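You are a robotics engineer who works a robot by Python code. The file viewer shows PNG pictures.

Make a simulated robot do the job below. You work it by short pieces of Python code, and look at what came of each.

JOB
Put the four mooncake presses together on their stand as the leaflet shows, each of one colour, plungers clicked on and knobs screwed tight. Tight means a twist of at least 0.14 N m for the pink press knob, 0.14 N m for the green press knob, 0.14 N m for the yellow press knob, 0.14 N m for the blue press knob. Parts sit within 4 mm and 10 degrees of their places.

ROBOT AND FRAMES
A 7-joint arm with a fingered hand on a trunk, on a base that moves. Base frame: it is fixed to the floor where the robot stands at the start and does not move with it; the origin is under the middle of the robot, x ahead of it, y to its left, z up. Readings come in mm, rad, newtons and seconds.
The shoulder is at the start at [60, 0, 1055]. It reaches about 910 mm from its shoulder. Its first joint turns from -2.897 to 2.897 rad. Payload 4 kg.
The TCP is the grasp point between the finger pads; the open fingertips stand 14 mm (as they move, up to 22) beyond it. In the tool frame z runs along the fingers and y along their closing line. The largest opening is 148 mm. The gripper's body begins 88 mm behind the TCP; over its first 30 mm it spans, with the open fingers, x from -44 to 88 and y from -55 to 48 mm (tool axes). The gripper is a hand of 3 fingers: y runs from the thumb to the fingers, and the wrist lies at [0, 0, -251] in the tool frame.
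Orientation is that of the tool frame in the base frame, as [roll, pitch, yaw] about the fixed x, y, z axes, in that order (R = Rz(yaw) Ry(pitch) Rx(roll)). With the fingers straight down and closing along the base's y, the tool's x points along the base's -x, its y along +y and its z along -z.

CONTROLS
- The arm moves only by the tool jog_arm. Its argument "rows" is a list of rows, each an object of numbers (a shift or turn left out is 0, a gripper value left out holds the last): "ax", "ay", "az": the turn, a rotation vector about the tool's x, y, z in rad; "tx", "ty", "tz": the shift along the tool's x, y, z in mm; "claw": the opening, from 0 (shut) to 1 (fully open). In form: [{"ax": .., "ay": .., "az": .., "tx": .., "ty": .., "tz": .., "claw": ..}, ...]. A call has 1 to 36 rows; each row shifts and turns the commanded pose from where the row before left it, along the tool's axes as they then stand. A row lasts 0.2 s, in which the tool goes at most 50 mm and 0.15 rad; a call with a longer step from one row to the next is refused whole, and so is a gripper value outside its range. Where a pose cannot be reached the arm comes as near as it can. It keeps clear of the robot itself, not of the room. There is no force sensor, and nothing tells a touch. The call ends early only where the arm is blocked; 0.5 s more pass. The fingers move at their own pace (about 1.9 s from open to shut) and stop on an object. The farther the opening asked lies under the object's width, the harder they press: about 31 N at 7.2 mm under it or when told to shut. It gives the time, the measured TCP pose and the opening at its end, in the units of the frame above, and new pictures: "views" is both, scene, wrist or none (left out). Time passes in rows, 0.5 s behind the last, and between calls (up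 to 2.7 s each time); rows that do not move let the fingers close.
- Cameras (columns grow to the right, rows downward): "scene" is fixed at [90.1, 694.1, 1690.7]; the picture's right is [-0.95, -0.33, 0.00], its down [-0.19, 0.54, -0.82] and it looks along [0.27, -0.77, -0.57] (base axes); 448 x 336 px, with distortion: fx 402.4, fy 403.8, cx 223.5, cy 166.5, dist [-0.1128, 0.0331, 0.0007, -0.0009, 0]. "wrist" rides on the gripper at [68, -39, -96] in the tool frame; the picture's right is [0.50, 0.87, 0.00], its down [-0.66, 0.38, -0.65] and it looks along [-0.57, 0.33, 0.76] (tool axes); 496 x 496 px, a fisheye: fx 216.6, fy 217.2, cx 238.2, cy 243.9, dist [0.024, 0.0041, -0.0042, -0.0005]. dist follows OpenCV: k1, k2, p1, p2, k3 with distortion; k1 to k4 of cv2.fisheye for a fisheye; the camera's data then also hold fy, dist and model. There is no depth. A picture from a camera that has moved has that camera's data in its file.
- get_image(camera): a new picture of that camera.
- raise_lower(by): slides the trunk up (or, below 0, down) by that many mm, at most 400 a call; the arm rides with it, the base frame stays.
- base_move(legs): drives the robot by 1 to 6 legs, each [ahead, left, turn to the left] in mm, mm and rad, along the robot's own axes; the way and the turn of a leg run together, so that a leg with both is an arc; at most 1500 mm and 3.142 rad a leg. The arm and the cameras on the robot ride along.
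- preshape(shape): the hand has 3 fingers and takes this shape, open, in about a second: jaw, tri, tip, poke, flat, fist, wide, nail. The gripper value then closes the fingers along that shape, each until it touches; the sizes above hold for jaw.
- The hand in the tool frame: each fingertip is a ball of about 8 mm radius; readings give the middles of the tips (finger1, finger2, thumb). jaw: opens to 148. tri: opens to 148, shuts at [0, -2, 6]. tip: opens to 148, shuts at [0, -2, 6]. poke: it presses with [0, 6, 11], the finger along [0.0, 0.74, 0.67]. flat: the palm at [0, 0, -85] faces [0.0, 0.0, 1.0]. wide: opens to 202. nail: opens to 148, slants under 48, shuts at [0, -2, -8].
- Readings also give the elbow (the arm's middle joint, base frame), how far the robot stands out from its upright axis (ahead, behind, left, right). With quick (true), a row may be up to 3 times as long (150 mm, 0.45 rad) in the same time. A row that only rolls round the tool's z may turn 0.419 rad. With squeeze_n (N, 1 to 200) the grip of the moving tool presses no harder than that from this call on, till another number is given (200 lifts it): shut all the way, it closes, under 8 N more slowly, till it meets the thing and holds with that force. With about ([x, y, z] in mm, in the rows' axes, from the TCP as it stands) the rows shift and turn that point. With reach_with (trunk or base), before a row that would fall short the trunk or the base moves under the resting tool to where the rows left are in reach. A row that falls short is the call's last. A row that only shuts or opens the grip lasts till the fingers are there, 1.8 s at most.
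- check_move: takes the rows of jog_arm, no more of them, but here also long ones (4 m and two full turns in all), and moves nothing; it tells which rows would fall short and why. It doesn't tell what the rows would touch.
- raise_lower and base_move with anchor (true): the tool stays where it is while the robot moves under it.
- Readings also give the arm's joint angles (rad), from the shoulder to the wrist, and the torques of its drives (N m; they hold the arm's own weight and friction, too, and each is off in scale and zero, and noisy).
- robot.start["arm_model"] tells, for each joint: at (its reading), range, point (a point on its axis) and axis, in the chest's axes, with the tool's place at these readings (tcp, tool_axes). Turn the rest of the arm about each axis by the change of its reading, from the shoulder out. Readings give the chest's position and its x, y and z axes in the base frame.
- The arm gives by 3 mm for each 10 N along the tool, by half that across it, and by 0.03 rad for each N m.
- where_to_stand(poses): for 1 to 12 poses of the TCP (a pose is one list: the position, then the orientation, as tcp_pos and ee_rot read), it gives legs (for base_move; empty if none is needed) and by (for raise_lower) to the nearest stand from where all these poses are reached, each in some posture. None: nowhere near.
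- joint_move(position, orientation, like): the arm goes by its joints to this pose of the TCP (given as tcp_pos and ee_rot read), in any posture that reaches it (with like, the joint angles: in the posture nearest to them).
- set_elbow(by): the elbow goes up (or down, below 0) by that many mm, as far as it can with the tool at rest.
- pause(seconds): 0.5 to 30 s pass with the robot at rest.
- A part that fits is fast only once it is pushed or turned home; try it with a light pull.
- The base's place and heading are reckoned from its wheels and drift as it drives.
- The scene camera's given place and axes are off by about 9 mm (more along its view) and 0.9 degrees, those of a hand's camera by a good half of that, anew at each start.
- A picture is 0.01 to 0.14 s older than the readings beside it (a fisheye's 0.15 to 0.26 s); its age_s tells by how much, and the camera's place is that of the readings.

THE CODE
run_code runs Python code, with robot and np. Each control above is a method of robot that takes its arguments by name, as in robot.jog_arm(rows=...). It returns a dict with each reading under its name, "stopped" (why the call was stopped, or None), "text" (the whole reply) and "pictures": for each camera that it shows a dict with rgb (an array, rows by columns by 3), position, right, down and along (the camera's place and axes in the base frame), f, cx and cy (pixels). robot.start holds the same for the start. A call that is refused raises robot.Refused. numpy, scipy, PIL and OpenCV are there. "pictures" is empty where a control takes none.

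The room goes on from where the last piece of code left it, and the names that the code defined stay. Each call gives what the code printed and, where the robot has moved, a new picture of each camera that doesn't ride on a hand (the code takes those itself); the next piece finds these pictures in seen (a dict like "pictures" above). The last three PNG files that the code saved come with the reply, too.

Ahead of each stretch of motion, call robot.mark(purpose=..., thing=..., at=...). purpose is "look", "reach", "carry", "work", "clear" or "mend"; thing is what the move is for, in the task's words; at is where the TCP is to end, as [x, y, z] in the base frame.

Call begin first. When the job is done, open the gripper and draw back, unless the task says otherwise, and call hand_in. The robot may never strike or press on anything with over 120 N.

Request:
begin()

```text
The code runs in /workdir/runs/start0.
t: 0.0
tcp_pos: [111.8, -294.3, 1060.7]
ee_rot: [3.141, 0.0, 3.141]
grip_width: 147.9
shape: jaw
fingertips: [[70.9, 41.5, 5.6], [-70.6, 41.2, 6.5], [-0.3, -82.1, 5.9]]
joint angles: [-0.063, -0.522, -1.082, 2.1, -0.471, 1.333, -2.409]
joint torques: [-0.06, 3.95, 4.49, -5.04, -0.12, 0.11, 0.1]
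elbow: [-91.1, -42.3, 1352.8]
trunk travel left (down, up): [-490.0, 100.0]
robot x, y, heading: [1.2, -3.2, 0.001]
stands out: [261.0, 285.0, 316.0, 383.0]
chest position: [-1.5, -0.3, 1055.4]
chest axes: [[1.0, 0.0, 0.0001], [0.0, 1.0, 0.0], [-0.0001, 0.0, 1.0]]
at 0 s; pictures: scene
```

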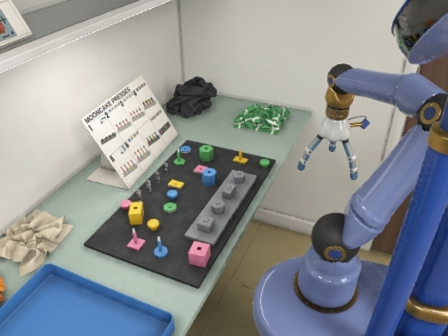

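```python
import numpy as np, cv2
from PIL import Image
print(robot.start.keys())
for k,v in robot.start.items():
    if k not in ('pictures',):
        print(k, v)
p=robot.start['pictures']
for c in p:
    print(c,{k:v for k,v in p[c].items() if k!='rgb'})
im=p['scene']['rgb']
Image.fromarray(im).resize((1792,1344),Image.LANCZOS).save('s0.png')
r=robot.get_image(camera='wrist')
print(r['text'])
w=r['pictures']['wrist']
print({k:v for k,v in w.items() if k!='rgb'})
Image.fromarray(w['rgb']).resize((992,992),Image.LANCZOS).save('w0.png')
```

```text
dict_keys(['stopped', 'text', 't', 'tcp_pos', 'ee_rot', 'grip_width', 'shape', 'fingertips', 'joint angles', 'joint torques', 'elbow', 'trunk travel left (down, up)', 'robot x, y, heading', 'stands out', 'chest position', 'chest axes', 'pictures', 'arm_model'])
stopped None
text t: 0.0
tcp_pos: [111.8, -294.3, 1060.7]
ee_rot: [3.141, 0.0, 3.141]
grip_width: 147.9
shape: jaw
fingertips: [[70.9, 41.5, 5.6], [-70.6, 41.2, 6.5], [-0.3, -82.1, 5.9]]
joint angles: [-0.063, -0.522, -1.082, 2.1, -0.471, 1.333, -2.409]
joint torques: [-0.06, 3.95, 4.49, -5.04, -0.12, 0.11, 0.1]
elbow: [-91.1, -42.3, 1352.8]
trunk travel left (down, up): [-490.0, 100.0]
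robot x, y, heading: [1.2, -3.2, 0.001]
stands out: [261.0, 285.0, 316.0, 383.0]
chest position: [-1.5, -0.3, 1055.4]
chest axes: [[1.0, 0.0, 0.0001], [0.0, 1.0, 0.0], [-0.0001, 0.0, 1.0]]
t 0.0
tcp_pos [111.8, -294.3, 1060.7]
ee_rot [3.141, 0.0, 3.141]
grip_width 147.9
shape jaw
fingertips [[70.9, 41.5, 5.6], [-70.6, 41.2, 6.5], [-0.3, -82.1, 5.9]]
joint angles [-0.063, -0.522, -1.082, 2.1, -0.471, 1.333, -2.409]
joint torques [-0.06, 3.95, 4.49, -5.04, -0.12, 0.11, 0.1]
elbow [-91.1, -42.3, 1352.8]
trunk travel left (down, up) [-490.0, 100.0]
robot x, y, heading [1.2, -3.2, 0.001]
stands out [261.0, 285.0, 316.0, 383.0]
chest position [-1.5, -0.3, 1055.4]
chest axes [[1.0, 0.0, 0.0001], [0.0, 1.0, 0.0], [-0.0001, 0.0, 1.0]]
arm_model {'at': [-0.06318, -0.52273, -1.0828, 2.09998, -0.47089, 1.33326, -2.40943], 'range': [[-2.86234, 2.86234], [-1.46608, 2.05949], [-2.56563, 2.56563], [0.03491, 2.56563], [-2.86234, 2.86234], [-2.00713, 2.00713], [-3.00197, 3.00197]], 'point': [[60.1, 0.0, -161.7], [60.1, 0.0, 0.2], [9.8, -3.2, 87.7], [-90.7, -41.9, 300.4], [-30.7, -133.4, 307.7], [112.2, -292.4, 255.9], [112.1, -292.4, 185.9]], 'axis': [[-0.0001, 0.0, -1.0], [-0.0631, 0.998, 0.0], [-0.4981, -0.0315, 0.8665], [0.7342, 0.5163, 0.4409], [0.6497, -0.7229, -0.2354], [0.7437, 0.6685, -0.0001], [-0.0001, 0.0, -1.0]], 'slides': [False, False, False, False, False, False, False], 'tcp': [112.1, -292.4, 5.2], 'tool_axes': [[-1.0, 0.0001, 0.0001], [0.0001, 1.0, 0.0], [-0.0001, 0.0, -1.0]]}
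scene {'position': array([  90.1,  694.1, 1690.7]), 'right': array([-0.9456, -0.3254,  0.    ]), 'down': array([-0.1865,  0.5418, -0.8195]), 'along': array([ 0.2667, -0.7749, -0.573 ]), 'f': 402.4, 'cx': 223.5, 'cy': 166.5, 'fy': 403.8, 'dist': array([-0.1128,  0.0331,  0.0007, -0.0009,  0.    ]), 'model': 'radial', 'age_s': 0.037}
wrist {'position': array([  44.2, -332.5, 1156.6]), 'right': array([-5.004e-01,  8.658e-01, -5.000e-04]), 'down': array([0.6534, 0.3781, 0.6558]), 'along': array([ 0.5681,  0.3279, -0.7548]), 'f': 216.6, 'cx': 238.2, 'cy': 243.9, 'fy': 217.2, 'dist': array([ 0.024 ,  0.0041, -0.0042, -0.0005]), 'model': 'fisheye', 'age_s': 0.185}
taken
{'position': array([  44.2, -332.5, 1156.6]), 'right': array([-5.004e-01,  8.658e-01, -5.000e-04]), 'down': array([0.6534, 0.3781, 0.6558]), 'along': array([ 0.5681,  0.3279, -0.7548]), 'f': 216.6, 'cx': 238.2, 'cy': 243.9, 'fy': 217.2, 'dist': array([ 0.024 ,  0.0041, -0.0042, -0.0005]), 'model': 'fisheye', 'age_s': 0.185}
at 0 s; pictures: s0.png, w0.png
```

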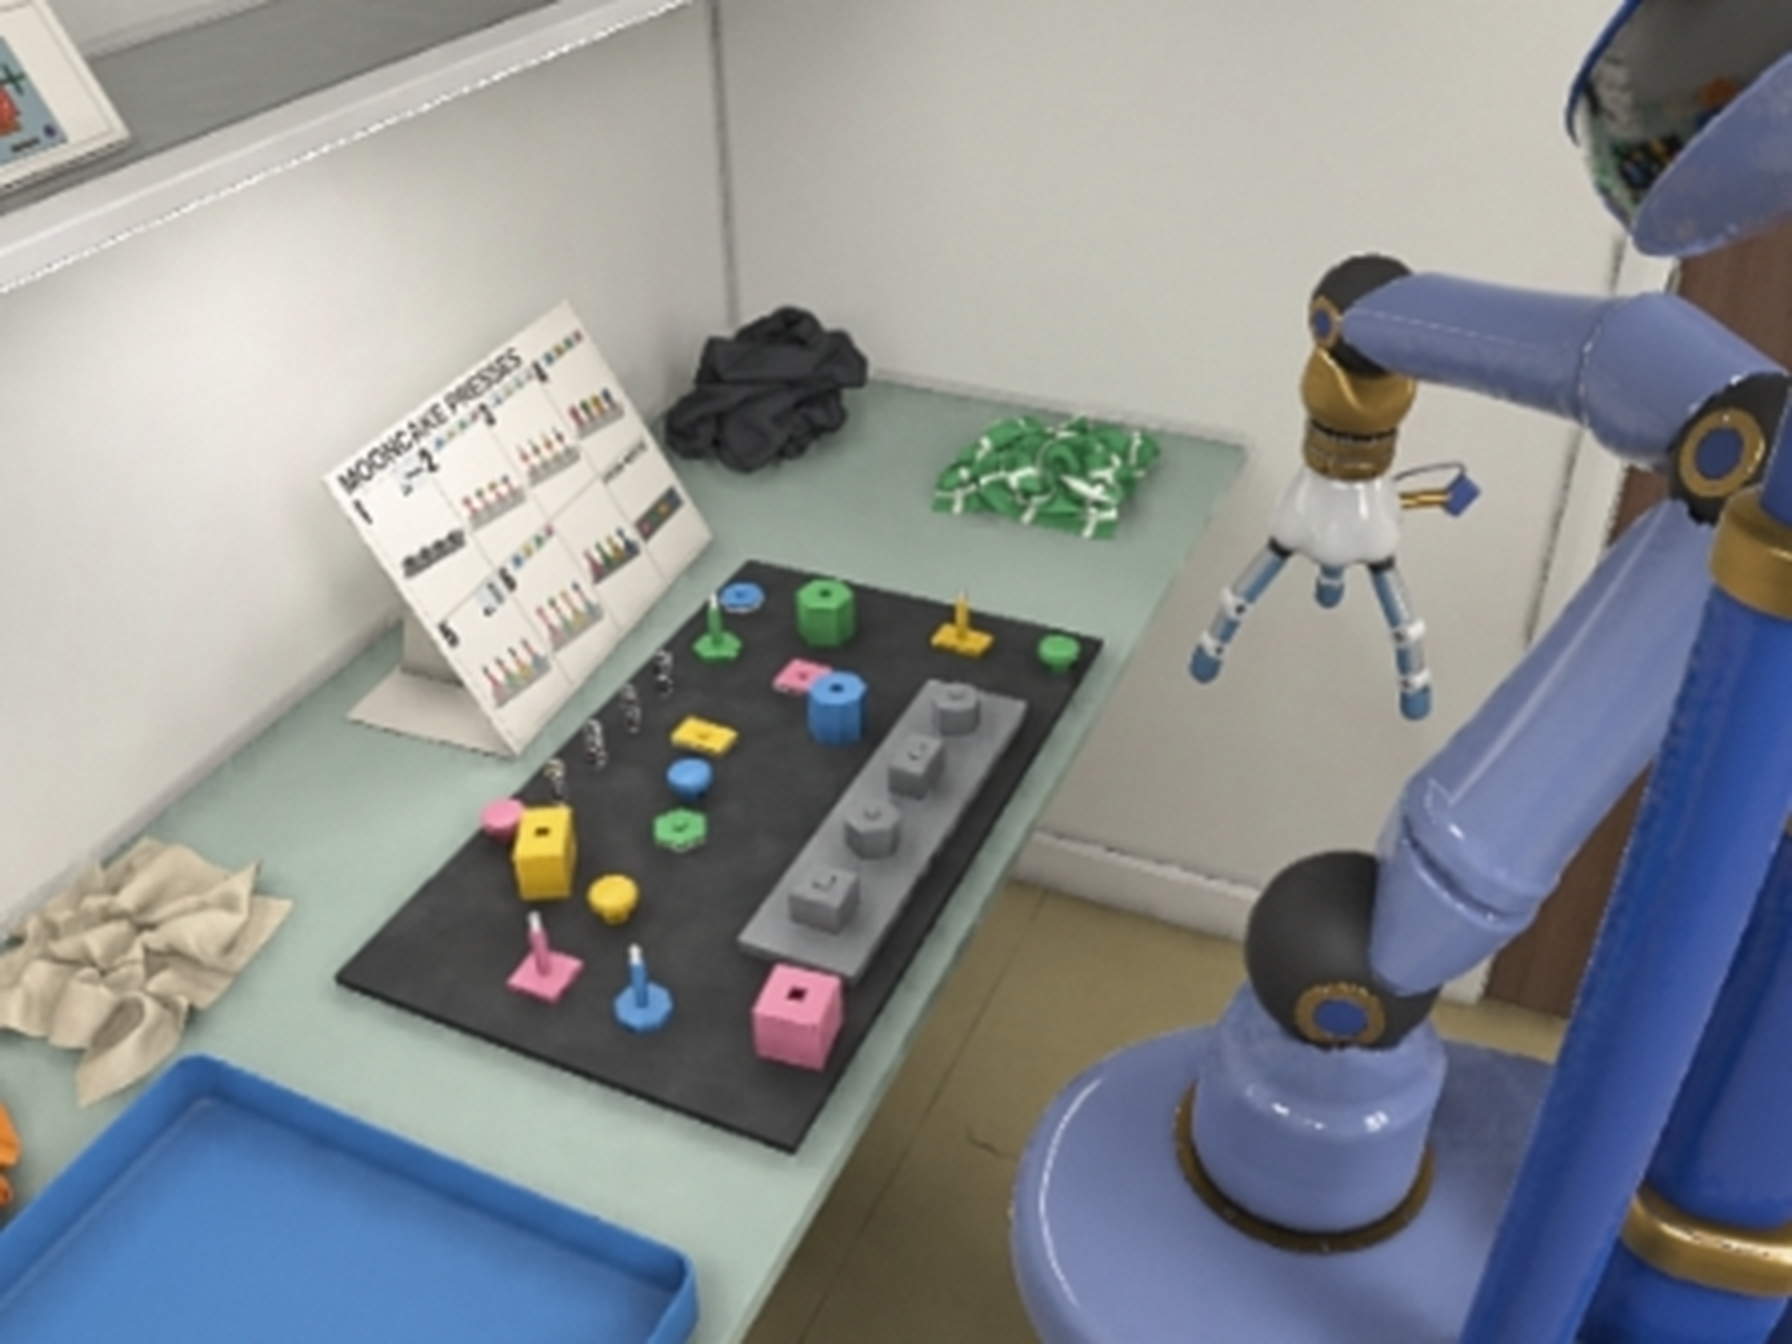

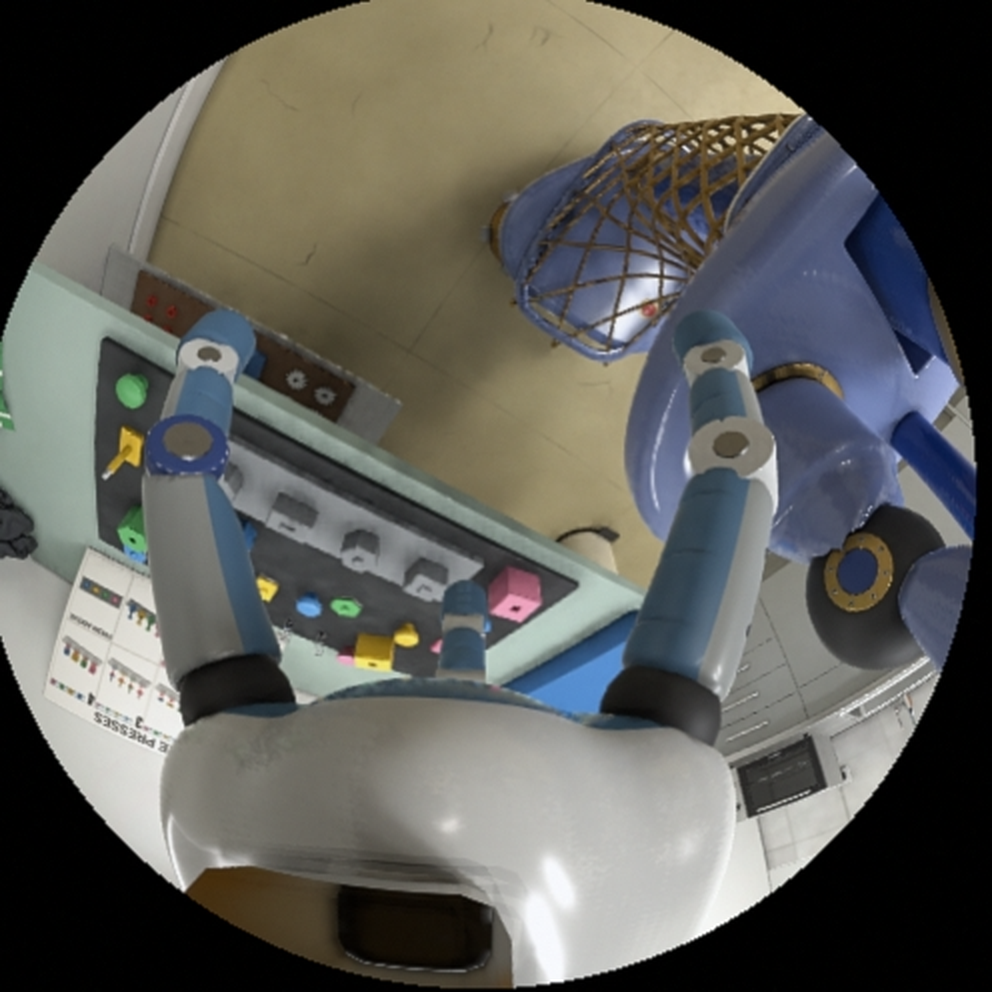

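```python
import time
from scipy.spatial.transform import Rotation as Rot
from scipy.optimize import least_squares
np.set_printoptions(precision=3,suppress=True,linewidth=150)
def camR(c):
    R=np.array([c['right'],c['down'],c['along']],float)
    u,s,vt=np.linalg.svd(R); return u@vt
def proj(c,P):
    P=np.atleast_2d(np.array(P,float))
    q=(P-c['position'])@camR(c).T
    d=c['dist']
    if c['model']=='fisheye':
        r=np.hypot(q[:,0],q[:,1])+1e-12
        th=np.arctan2(r,q[:,2])
        td=th*(1+d[0]*th**2+d[1]*th**4+d[2]*th**6+d[3]*th**8)
        x=q[:,0]/r*td;y=q[:,1]/r*td
    else:
        a=q[:,0]/q[:,2];b=q[:,1]/q[:,2];r2=a*a+b*b
        k=1+d[0]*r2+d[1]*r2**2+d[4]*r2**3
        x=a*k+2*d[2]*a*b+d[3]*(r2+2*a*a);y=b*k+d[2]*(r2+2*b*b)+2*d[3]*a*b
    return np.stack([c['f']*x+c['cx'],c['fy']*y+c['cy']],1)
def ray(c,uv):
    uv=np.atleast_2d(np.array(uv,float))
    x=(uv[:,0]-c['cx'])/c['f'];y=(uv[:,1]-c['cy'])/c['fy'];d=c['dist']
    if c['model']=='fisheye':
        td=np.hypot(x,y)+1e-12;th=td.copy()
        for i in range(15):
            th=td/(1+d[0]*th**2+d[1]*th**4+d[2]*th**6+d[3]*th**8)
        q=np.stack([np.sin(th)*x/td,np.sin(th)*y/td,np.cos(th)],1)
    else:
        a=x.copy();b=y.copy()
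        for i in range(20):
            r2=a*a+b*b;k=1+d[0]*r2+d[1]*r2**2+d[4]*r2**3
            a,b=(x-2*d[2]*a*b-d[3]*(r2+2*a*a))/k,(y-d[2]*(r2+2*b*b)-2*d[3]*a*b)/k
        q=np.stack([a,b,np.ones_like(a)],1);q/=np.linalg.norm(q,axis=1)[:,None]
    return q@camR(c)
def onz(c,uv,z):
    d=ray(c,uv);t=(z-c['position'][2])/d[:,2]
    return c['position']+d*t[:,None]
def tri(obs):
    A=np.zeros((3,3));b=np.zeros(3)
    for c,uv in obs:
        d=ray(c,uv)[0];M=np.eye(3)-np.outer(d,d);A+=M;b+=M@c['position']
    P=np.linalg.solve(A,b)
    return P,[float(np.round(np.linalg.norm(np.cross(P-c['position'],ray(c,uv)[0])),1)) for c,uv in obs]
def grab(cam,n=6):
    acc=0
    for i in range(n):
        r=robot.get_image(camera=cam);c=r['pictures'][cam];acc=acc+c['rgb'].astype(float)
    c=dict(c);c['rgb']=np.clip(acc/n+.5,0,255).astype(np.uint8);c['f32']=(acc/n).astype(np.float32);return c
def crop(c,x0,y0,x1,y1,s,name,grid=10,gam=1.0):
    im=c['rgb'][y0:y1,x0:x1]
    if gam!=1: im=(255*(im/255.)**gam).astype(np.uint8)
    im=cv2.resize(im,None,fx=s,fy=s,interpolation=cv2.INTER_CUBIC)
    if grid:
        for x in range((x0//grid+1)*grid,x1,grid):
            X=int((x-x0+.5)*s);cv2.line(im,(X,0),(X,8),(255,0,0),1);cv2.putText(im,str(x),(X-12,20),0,.4,(255,0,0),1)
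        for y in range((y0//grid+1)*grid,y1,grid):
            Y=int((y-y0+.5)*s);cv2.line(im,(0,Y),(8,Y),(255,0,0),1);cv2.putText(im,str(y),(10,Y+4),0,.4,(255,0,0),1)
    Image.fromarray(im).save(name)
t0=time.time()
S0=grab('scene',16);W0=grab('wrist',8)
print(time.time()-t0)
crop(S0,75,70,195,195,10,'a.png')
crop(S0,80,130,290,295,7,'b.png')
crop(W0,20,150,310,390,5,'c.png')
```

```text
15.749455690383911
at 0 s; pictures: a.png, b.png, c.png
```

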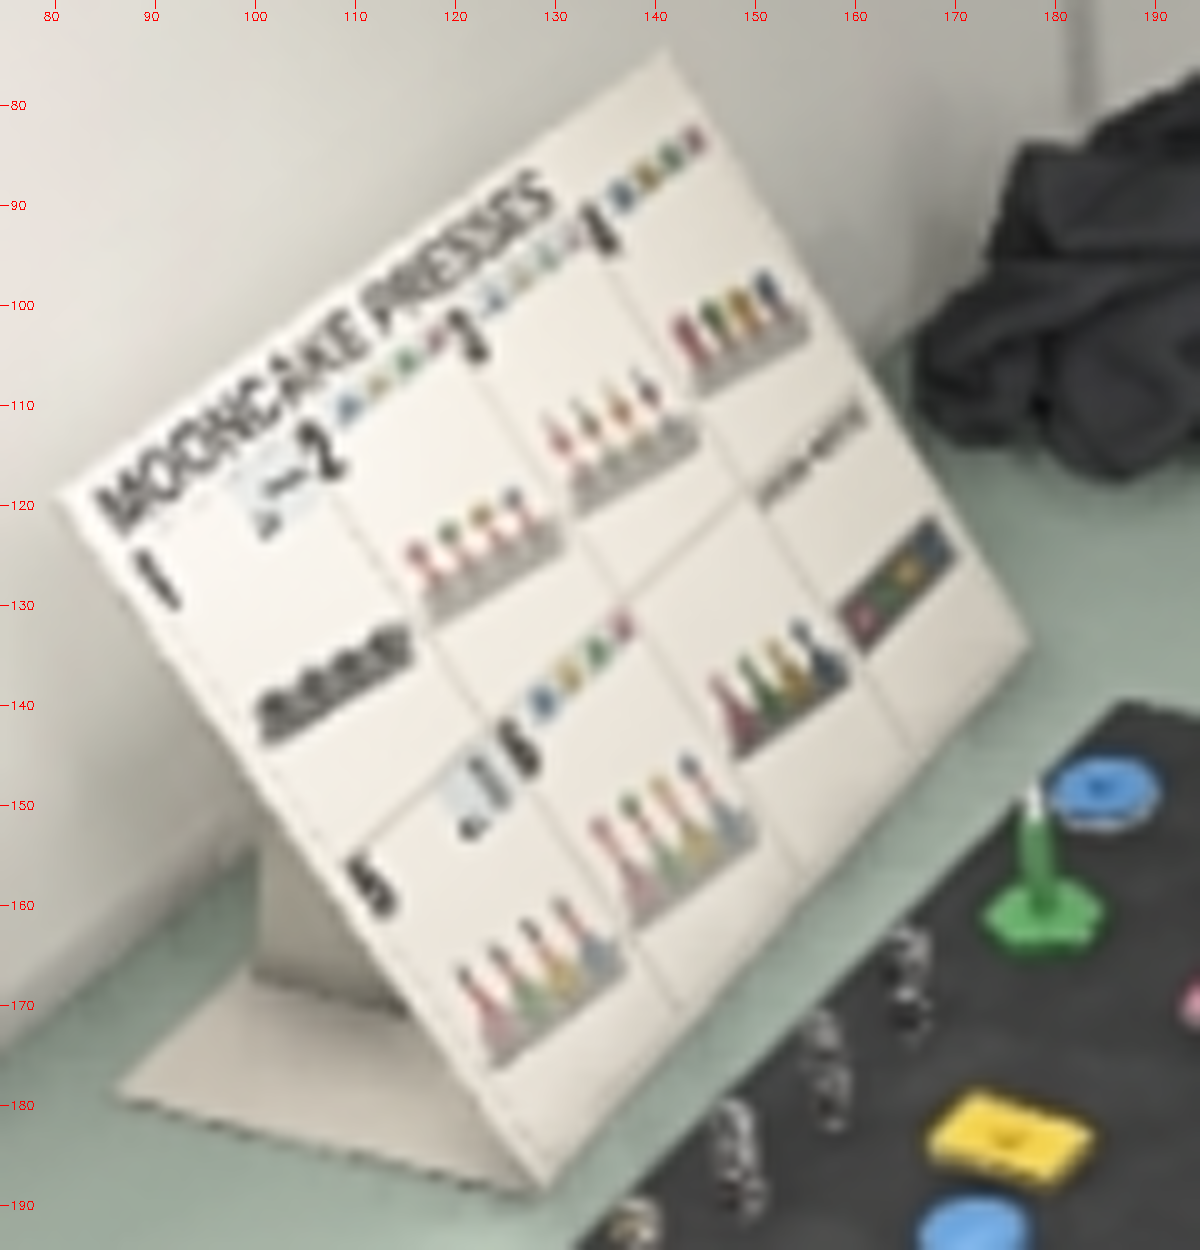

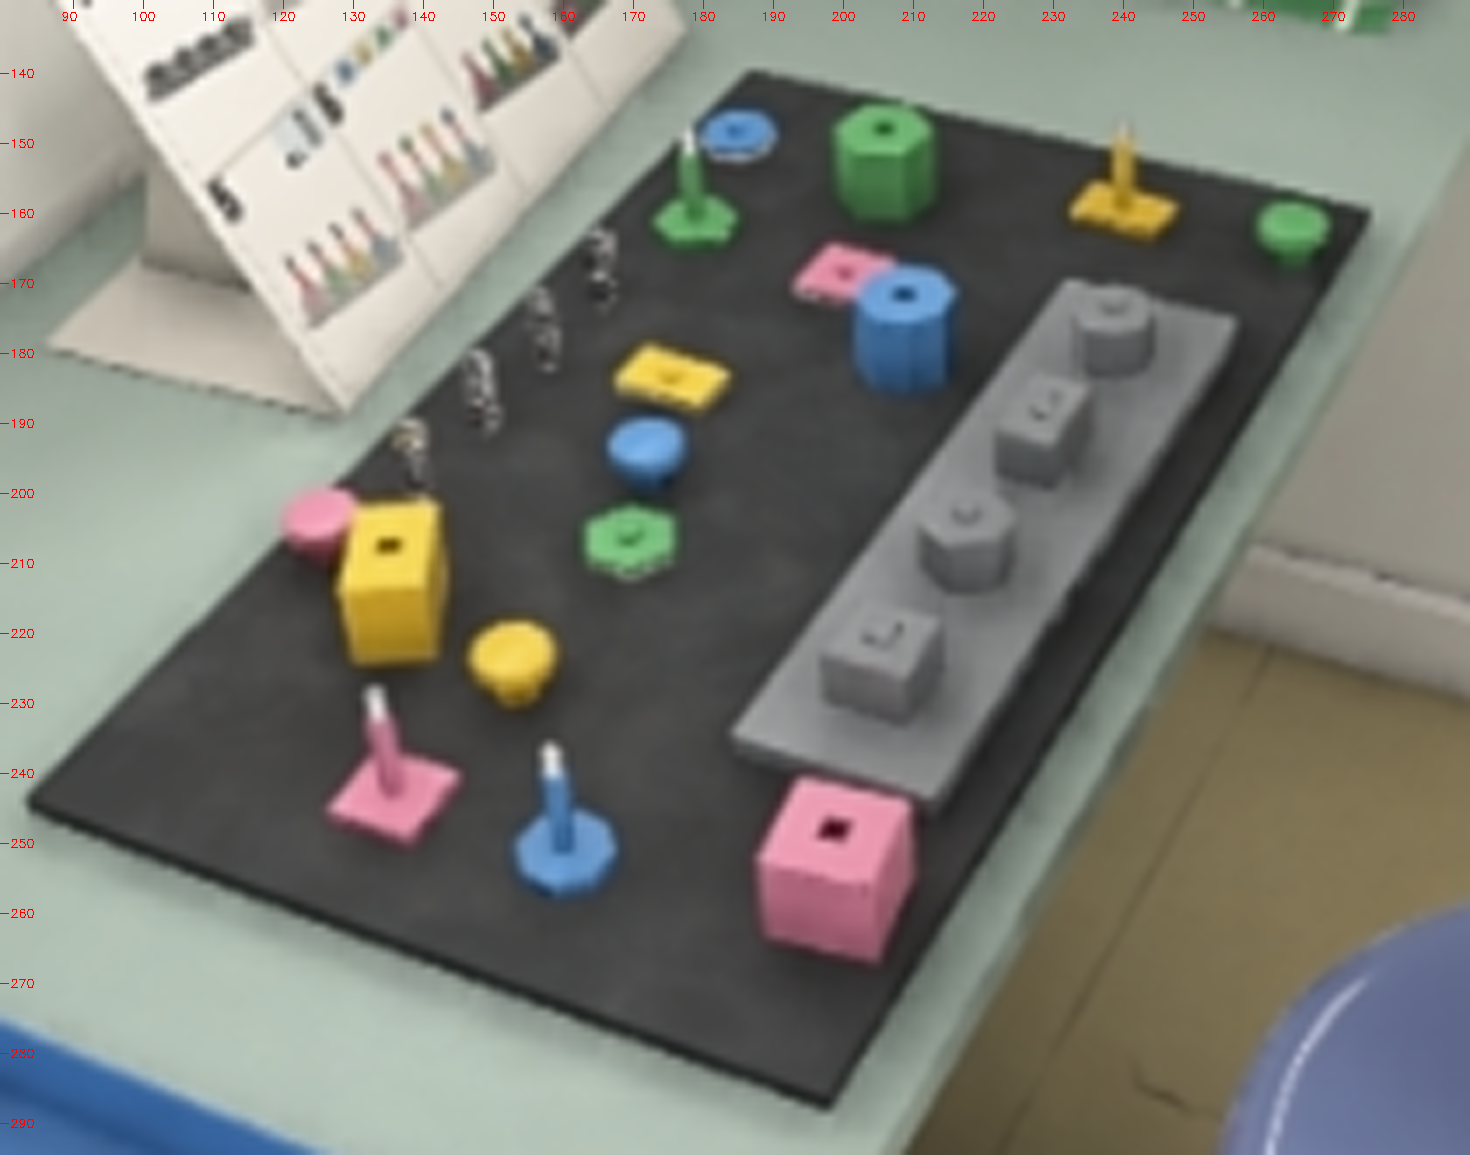

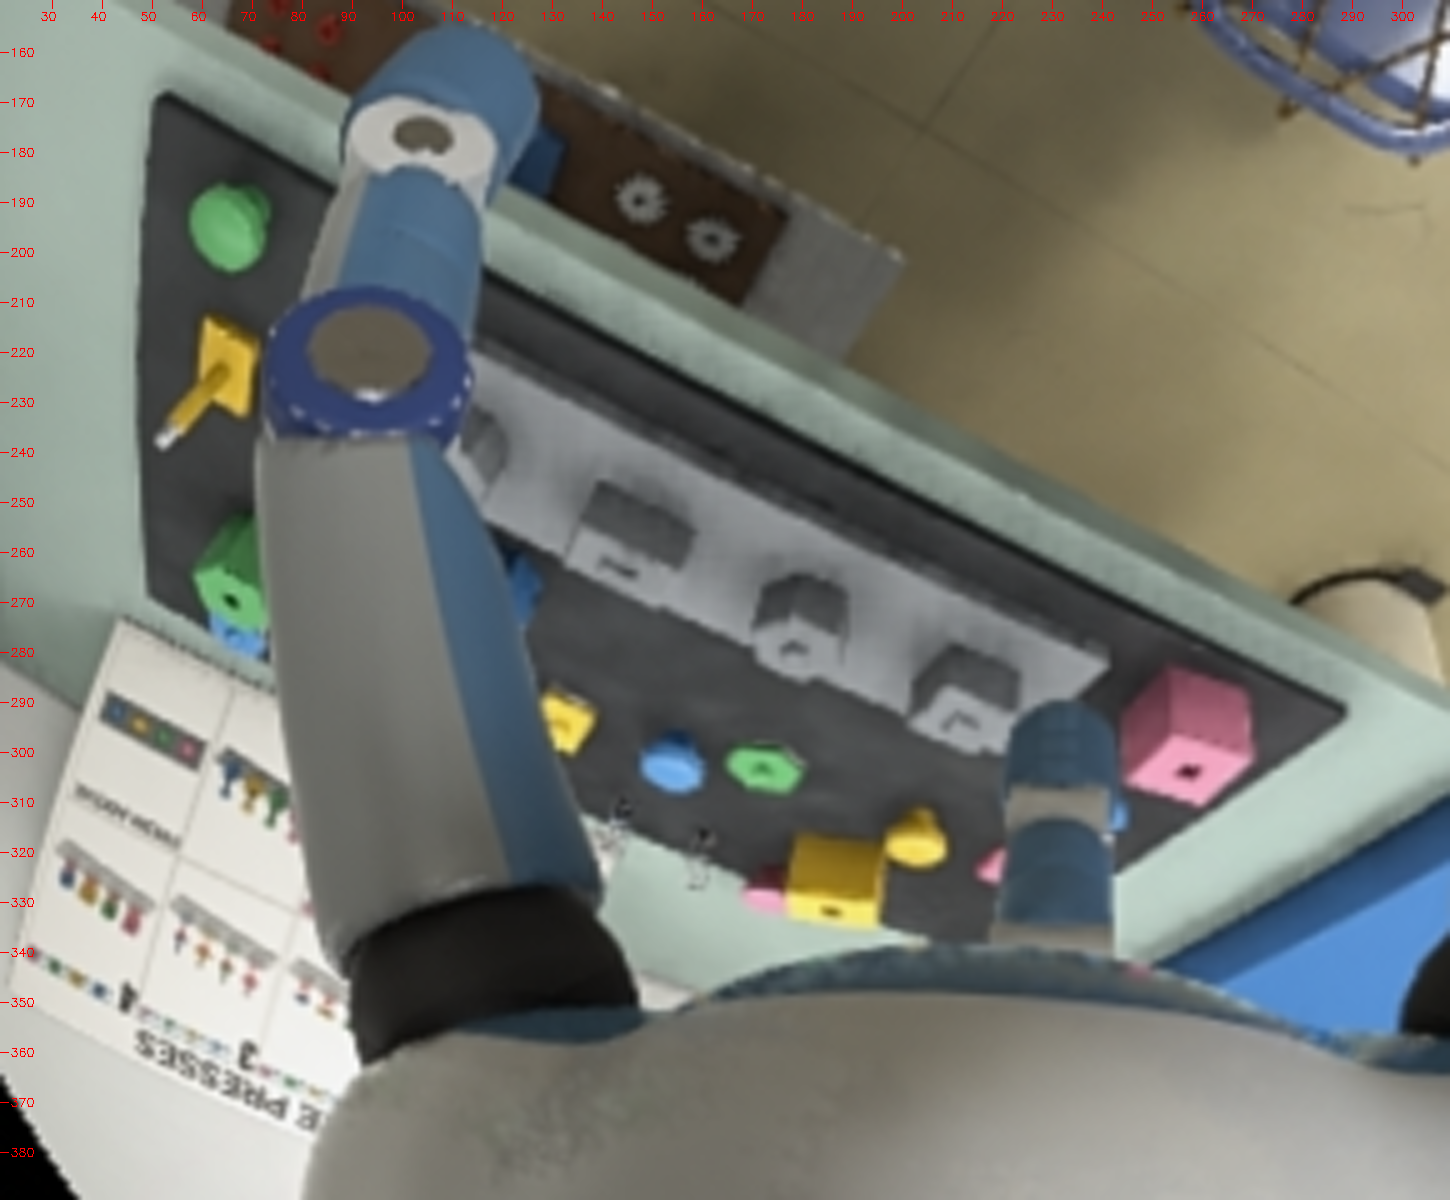

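```python
def sb(X,Y): return (80+X/7-.5,130+Y/7-.5)
def wc(X,Y): return (20+X/5-.5,150+Y/5-.5)
pairs={'mat near right':(sb(1371,211),wc(166,91)),'mat near left':(sb(831,1103),wc(1347,714)),'mat far right':(sb(750,70),wc(148,598)),
'pink shell hole':(sb(834,829),wc(1188,771)),'yellow shell hole':(sb(389,544),wc(832,911)),'green shell hole':(sb(884,128),wc(231,600)),
'green plate':(sb(630,538),wc(764,768)),'blue knob':(sb(647,446),wc(672,768)),'yellow knob':(sb(513,655),wc(916,847)),'green knob':(sb(1293,224),wc(227,229)),
'yplunger tip':(sb(1125,127),wc(163,441)),'yplunger base':(sb(1123,207),wc(226,370)),
'st pink':(sb(884,630),wc(961,722)),'st green':(sb(966,511),wc(795,650)),'st yellow':(sb(1046,403),wc(619,565)),'stand corner':(sb(934,797),wc(1108,664)),
'leaflet br':((177.3,133.6),wc(121,619))}
for k,(a,b) in pairs.items(): print(k,*tri([(S0,a),(W0,b)]))
```

```text
mat near right [ 326.583 -627.288  797.017] [0.5, 0.5]
mat near left [393.8    41.971 792.872] [7.9, 7.9]
mat far right [ 728.778 -669.849  793.368] [6.1, 6.1]
pink shell hole [425.755 -51.179 842.652] [5.9, 5.9]
yellow shell hole [ 688.444 -153.059  841.318] [6.9, 6.9]
green shell hole [ 596.683 -560.565  841.379] [4.3, 4.3]
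green plate [ 605.227 -232.19   803.469] [6.2, 6.2]
blue knob [ 618.937 -284.535  816.973] [5.9, 5.9]
yellow knob [ 613.432 -126.131  818.3  ] [7.1, 7.1]
green knob [ 359.503 -568.404  821.027] [2.5, 2.5]
yplunger tip [ 460.56  -579.882  858.814] [4.6, 4.6]
yplunger base [ 460.36 -578.99  804.88] [3.7, 3.7]
st pink [ 448.431 -170.485  841.655] [4.7, 4.7]
st green [ 441.254 -260.167  840.621] [4.1, 4.1]
st yellow [ 431.125 -350.061  840.444] [3.5, 3.5]
stand corner [ 404.757 -111.309  809.839] [5.9, 5.9]
leaflet br [ 791.924 -710.72   787.425] [5.3, 5.3]
at 0 s; pictures: none, as the robot has not moved
```

```python
rough={'pink plate':(845,272,803),'green plate':(630,538,803),'yellow plate':(672,376,803),'blue plate':(738,132,803),
'pink plunger':(393,797,803),'green plunger':(695,215,803),'yellow plunger':(1123,207,803),'blue plunger':(565,848,803),
'pink shell':(834,829,842),'green shell':(884,128,842),'yellow shell':(389,544,842),'blue shell':(904,293,842),
'pink knob':(321,515,819),'green knob':(1293,224,819),'yellow knob':(513,655,819),'blue knob':(647,446,819),
'spring1':(409,432,835),'spring2':(478,358,835),'spring3':(540,295,835),'spring4':(600,236,835),
'st pink':(884,630,841),'st green':(966,511,841),'st yellow':(1046,403,841),'st blue':(1113,303,841),
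'mat a':(28,801,797),'mat b':(750,70,797),'mat c':(1371,211,797),'mat d':(831,1103,797),'tab1':(905,1153,790),'tab2':(1468,170,790),'leaf bl':(345,410,792),'leaf br':(686,28,792)}
RP={k:onz(S0,sb(*v[:2]),v[2])[0] for k,v in rough.items()}
for k,v in RP.items(): print(k,v)
for keys in (['blue plate','pink knob','pink plunger','pink shell','green knob','spring4','green plunger'],['blue plate','st blue','st pink'],['pink knob','st pink']):
    r=robot.where_to_stand(poses=[list(RP[k])+[3.141,0,3.141] for k in keys]);print(r['text'])
```

```text
pink plate [ 583.454 -465.721  803.   ]
green plate [ 599.619 -225.368  803.   ]
yellow plate [ 634.007 -349.52   803.   ]
blue plate [ 695.768 -577.603  803.   ]
pink plunger [623.797 -34.305 803.   ]
green plunger [ 683.948 -489.798  803.   ]
yellow plunger [ 458.43  -575.853  803.   ]
blue plunger [539.653 -32.445 803.   ]
pink shell [420.333 -46.619 842.   ]
green shell [ 592.918 -552.287  842.   ]
yellow shell [ 680.948 -144.176  842.   ]
blue shell [ 525.982 -407.249  842.   ]
pink knob [ 738.597 -174.768  819.   ]
green knob [ 358.325 -567.526  819.   ]
yellow knob [ 605.998 -117.802  819.   ]
blue knob [ 612.199 -274.723  819.   ]
spring1 [ 717.764 -228.412  835.   ]
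spring2 [ 713.856 -293.313  835.   ]
spring3 [ 708.741 -352.743  835.   ]
spring4 [ 702.714 -412.115  835.   ]
st pink [ 444.389 -166.28   841.   ]
st green [ 437.476 -255.016  841.   ]
st yellow [ 427.924 -344.854  841.   ]
st blue [ 421.592 -435.334  841.   ]
mat a [778.902  18.073 797.   ]
mat b [ 721.2   -653.622  797.   ]
mat c [ 326.26 -626.62  797.  ]
mat d [384.754  50.134 797.   ]
tab1 [351.08  57.97 790.  ]
tab2 [ 283.719 -697.664  790.   ]
leaf bl [ 789.99  -279.976  792.   ]
leaf br [ 783.401 -695.162  792.   ]
legs: [[300.0, -225.0, 0.0]]
by: -200.0
legs: [[225.0, -300.0, 0.0]]
by: -200.0
legs: [[150.0, 0.0, 0.0]]
by: 0.0
at 0 s; pictures: scene
```

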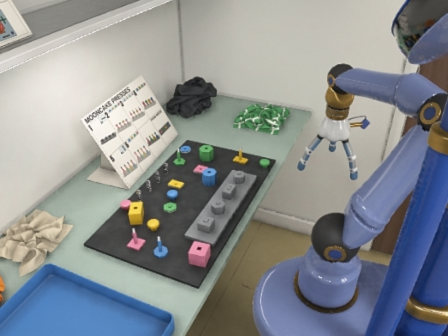

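```python
im=cv2.resize(S0['rgb'],None,fx=4,fy=4,interpolation=cv2.INTER_CUBIC)
def drawpts(im,c,P,s,col,x0=0,y0=0,r=2):
    for u,v in proj(c,P):
        if np.isfinite(u) and abs(u)<5000 and abs(v)<5000: cv2.circle(im,(int(round((u-x0+.5)*s-.5)),int(round((v-y0+.5)*s-.5))),r,col,-1)
drawpts(im,S0,[[60,0,z] for z in range(700,1060,50)],4,(255,0,0),r=4)
a=np.linspace(0,2*np.pi,80)
for z,col in ((700,(255,0,0)),(750,(0,255,0)),(800,(255,255,0))):
    drawpts(im,S0,np.stack([261*np.cos(a),261*np.sin(a),z+0*a],1),4,col)
ft=np.array(robot.start['fingertips']);R0=Rot.from_euler('xyz',robot.start['ee_rot']).as_matrix()
drawpts(im,S0,ft@R0.T+robot.start['tcp_pos'],4,(255,0,0),r=4)
Image.fromarray(im).save('a.png')
im=cv2.resize(W0['rgb'],None,fx=3,fy=3,interpolation=cv2.INTER_CUBIC)
for z,col in ((700,(255,0,0)),(750,(0,255,0)),(800,(255,255,0)),(100,(0,255,255))):
    drawpts(im,W0,np.stack([261*np.cos(a),261*np.sin(a),z+0*a],1),3,col)
drawpts(im,W0,ft@R0.T+robot.start['tcp_pos'],3,(255,0,0),r=4)
drawpts(im,W0,[[60,0,z] for z in range(700,1060,50)],3,(255,0,0),r=4)
Image.fromarray(im).save('b.png')
```

```text
at 0 s; pictures: a.png, b.png
```

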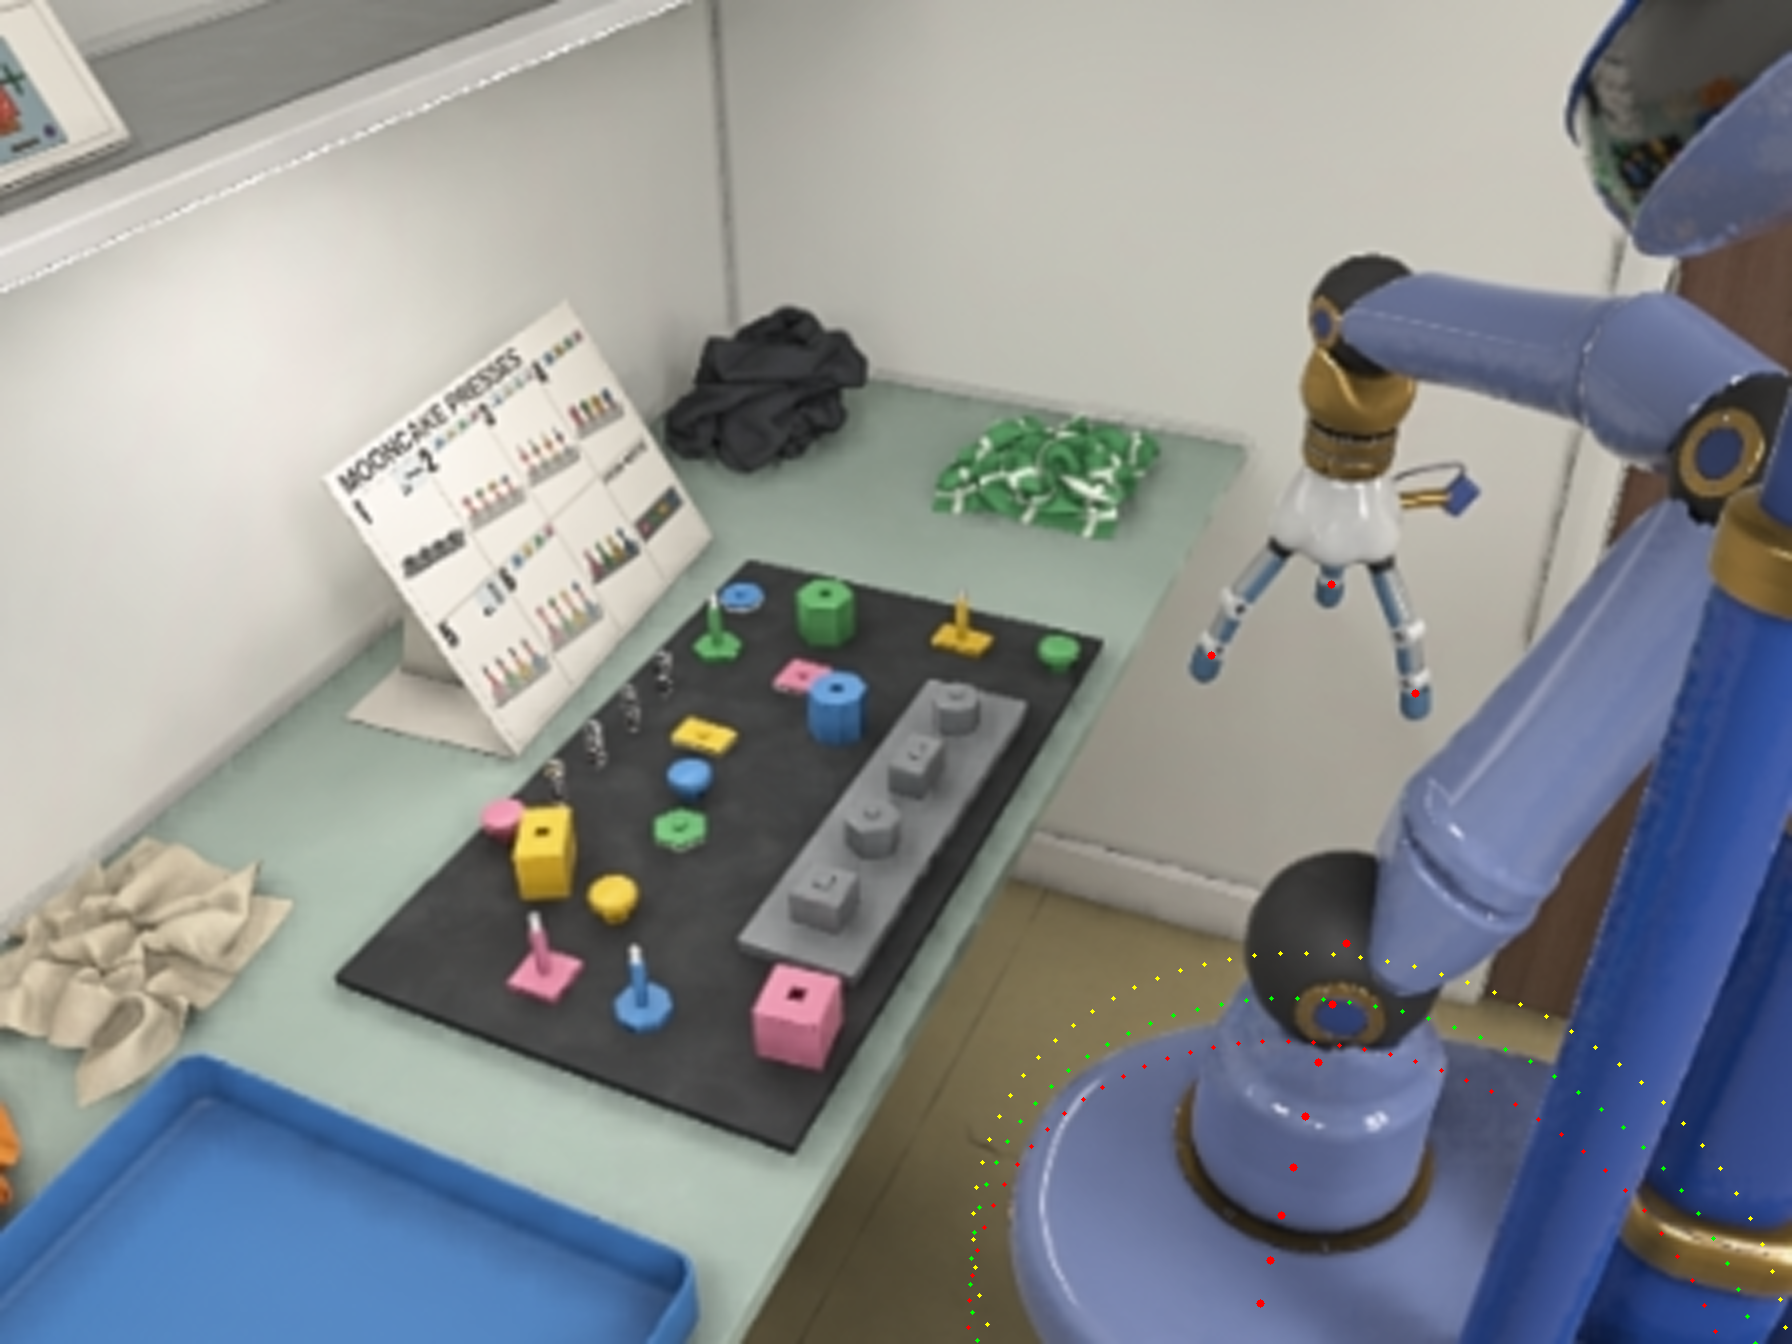

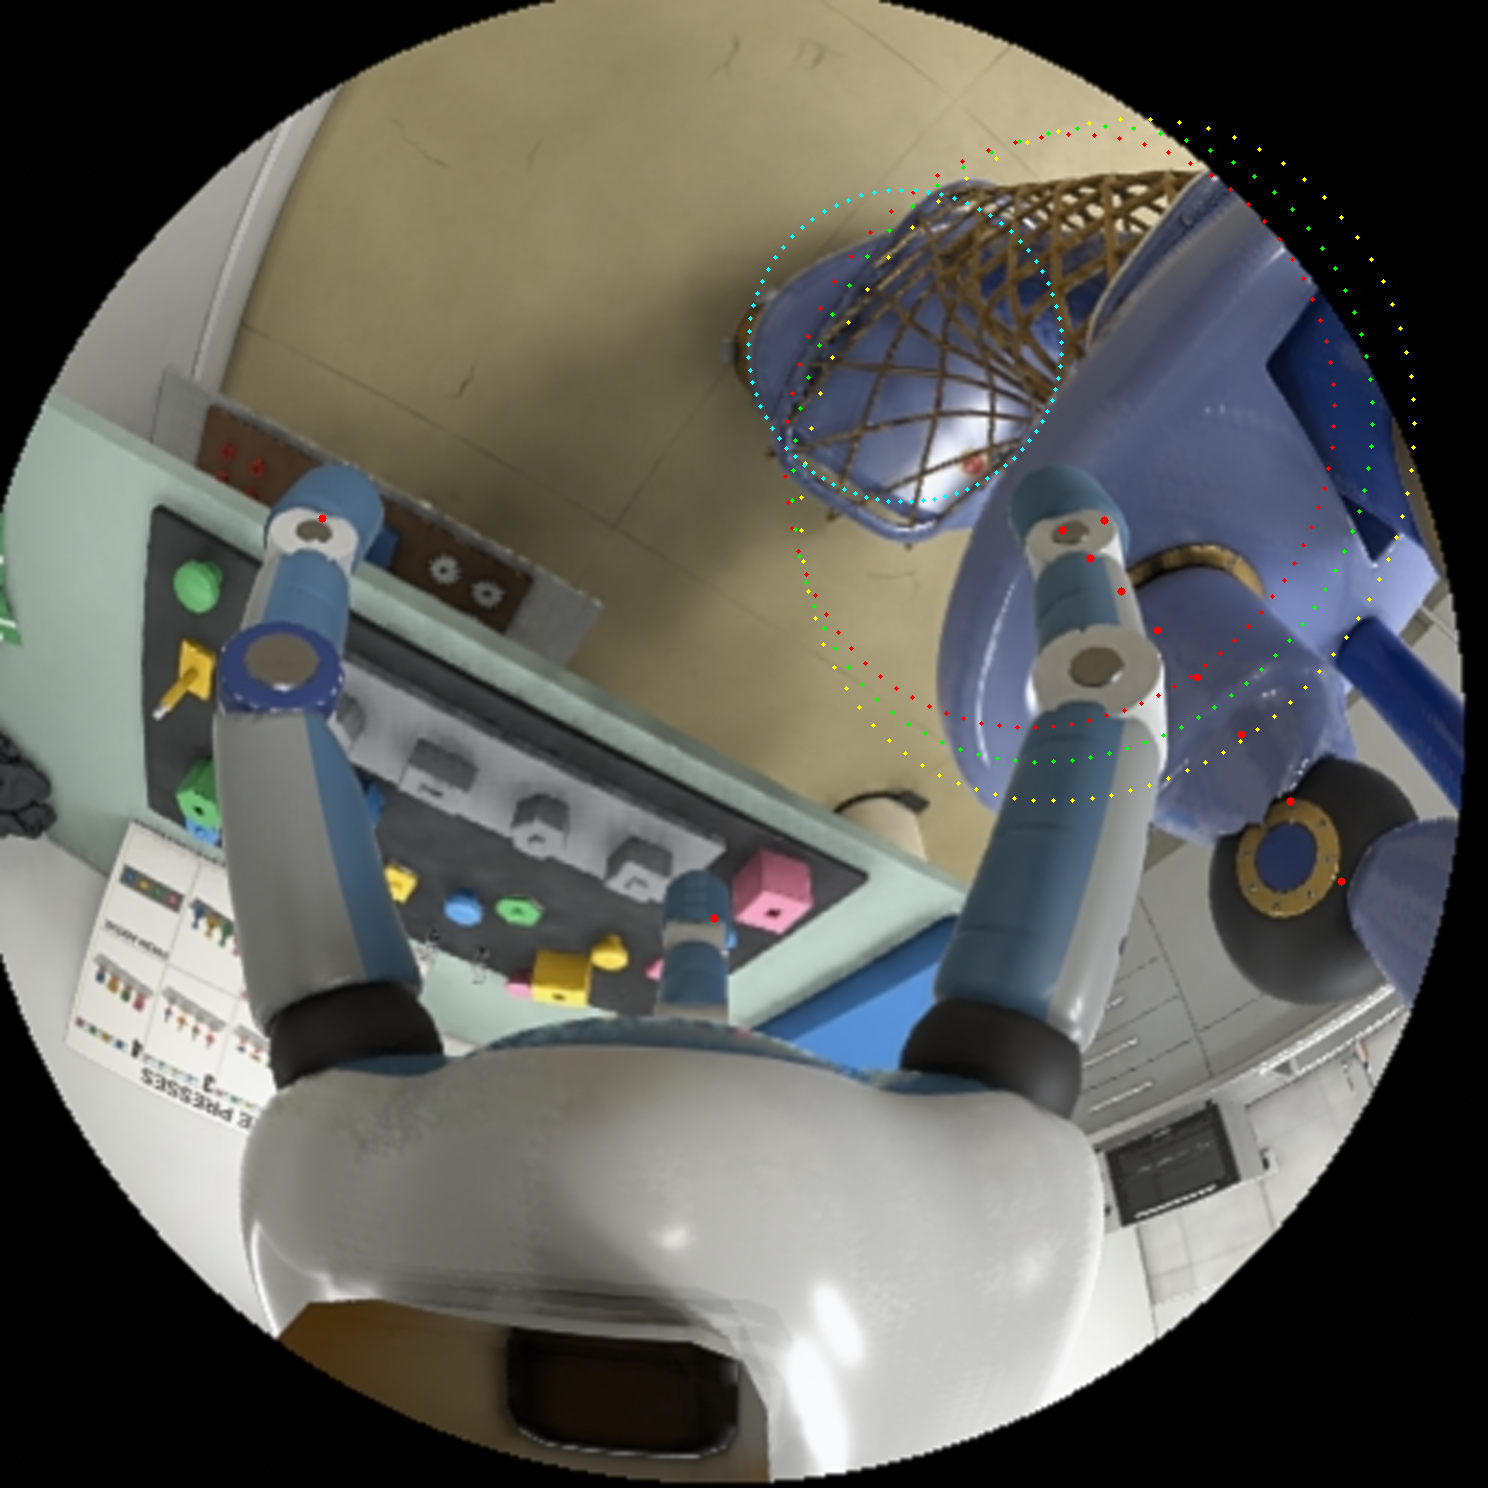

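```python
print('wall',onz(S0,[(0,233),(60,187),(100,156)],790))
for z in (1200,1300,1400,1450): print('shelf',z,onz(S0,[(0,72),(172,1)],z))
for z in (100,200,300,400,500): print('low shelf',z,onz(W0,[(200,201),(54,124)],z))
print('bin',onz(W0,[(280,268),(308,266)],0))
print('table edge scene',onz(S0,[(185,335),(225,270),(268,192),(311,112)],790))
print('table edge wrist',onz(W0,[(17,134),(125,190),(200,228),(320,297)],790), onz(W0,[(17,134),(125,190),(200,228),(320,297)],760))
for z in (820,850,880):
  print('platform',z,onz(S0,[(253,300),(256,285),(265,270),(255,325)],z),onz(W0,[(312,222),(318,195),(317,250),(330,170)],z))
```

```text
wall [[1074.426   68.002  790.   ]
 [1038.796 -202.421  790.   ]
 [1012.417 -430.198  790.   ]]
shelf 1200 [[ 1217.854  -251.098  1200.   ]
 [ 1089.525 -1353.711  1200.   ]]
shelf 1300 [[ 988.028  -58.476 1300.   ]
 [ 885.852 -936.386 1300.   ]]
shelf 1400 [[ 758.203  134.147 1400.   ]
 [ 682.179 -519.062 1400.   ]]
shelf 1450 [[ 643.29   230.458 1450.   ]
 [ 580.342 -310.4   1450.   ]]
low shelf 100 [[  671.045  -218.817   100.   ]
 [  585.523 -1223.111   100.   ]]
low shelf 200 [[  611.718  -229.576   200.   ]
 [  534.291 -1138.821   200.   ]]
low shelf 300 [[  552.392  -240.335   300.   ]
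 [  483.058 -1054.531   300.   ]]
low shelf 400 [[ 493.065 -251.095  400.   ]
 [ 431.826 -970.241  400.   ]]
low shelf 500 [[ 433.739 -261.854  500.   ]
 [ 380.593 -885.95   500.   ]]
bin [[967.356 584.82    0.   ]
 [836.423 775.475   0.   ]]
table edge scene [[  363.186   193.073   790.   ]
 [  336.887   -36.467   790.   ]
 [  306.471  -425.481   790.   ]
 [  255.521 -1101.546   790.   ]]
table edge wrist [[ 286.777 -762.654  790.   ]
 [ 310.061 -443.097  790.   ]
 [ 322.086 -266.126  790.   ]
 [ 381.227  154.376  790.   ]] [[ 306.627 -797.854  760.   ]
 [ 331.817 -452.147  760.   ]
 [ 344.826 -260.695  760.   ]
 [ 408.807  194.219  760.   ]]
platform 820 [[227.775  59.281 820.   ]
 [233.298  10.155 820.   ]
 [223.332 -47.865 820.   ]
 [203.008 128.791 820.   ]] [[ 175.758  -89.315  820.   ]
 [ 123.987 -119.817  820.   ]
 [ 225.925  -27.154  820.   ]
 [  74.257 -133.948  820.   ]]
platform 850 [[223.031  81.154 850.   ]
 [228.364  33.72  850.   ]
 [218.742 -22.301 850.   ]
 [199.118 148.269 850.   ]] [[ 164.032 -110.989  850.   ]
 [ 116.876 -138.772  850.   ]
 [ 209.728  -54.368  850.   ]
 [  71.578 -151.645  850.   ]]
platform 880 [[218.288 103.026 880.   ]
 [223.43   57.285 880.   ]
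 [214.151   3.264 880.   ]
 [195.228 167.746 880.   ]] [[ 152.307 -132.664  880.   ]
 [ 109.764 -157.728  880.   ]
 [ 193.532  -81.583  880.   ]
 [  68.899 -169.341  880.   ]]
at 0 s; pictures: none, as the robot has not moved
```

```python
robot.mark(purpose='reach',thing='mooncake press parts on the mat',at=[173,-611,1061])
r=robot.base_move(legs=[[61,-317,0]])
print(r['text'])
ST=r
```

```text
t: 2.2
tcp_pos: [170.8, -614.8, 1059.9]
ee_rot: [3.139, -0.001, 3.138]
grip_width: 147.9
shape: jaw
fingertips: [[70.9, 41.5, 5.6], [-70.6, 41.2, 6.5], [-0.3, -82.1, 5.9]]
joint angles: [-0.065, -0.522, -1.084, 2.1, -0.469, 1.333, -2.41]
joint torques: [0.17, 3.96, 4.68, -5.14, -0.1, 0.16, 0.07]
elbow: [-34.0, -363.1, 1354.0]
trunk travel left (down, up): [-490.0, 100.0]
robot x, y, heading: [59.3, -318.2, -0.008]
stands out: [261.0, 316.0, 314.0, 384.0]
chest position: [59.0, -321.5, 1055.1]
chest axes: [[1.0, -0.0037, 0.0], [0.0037, 1.0, 0.0011], [0.0, -0.0011, 1.0]]
at 2 s; pictures: scene
```

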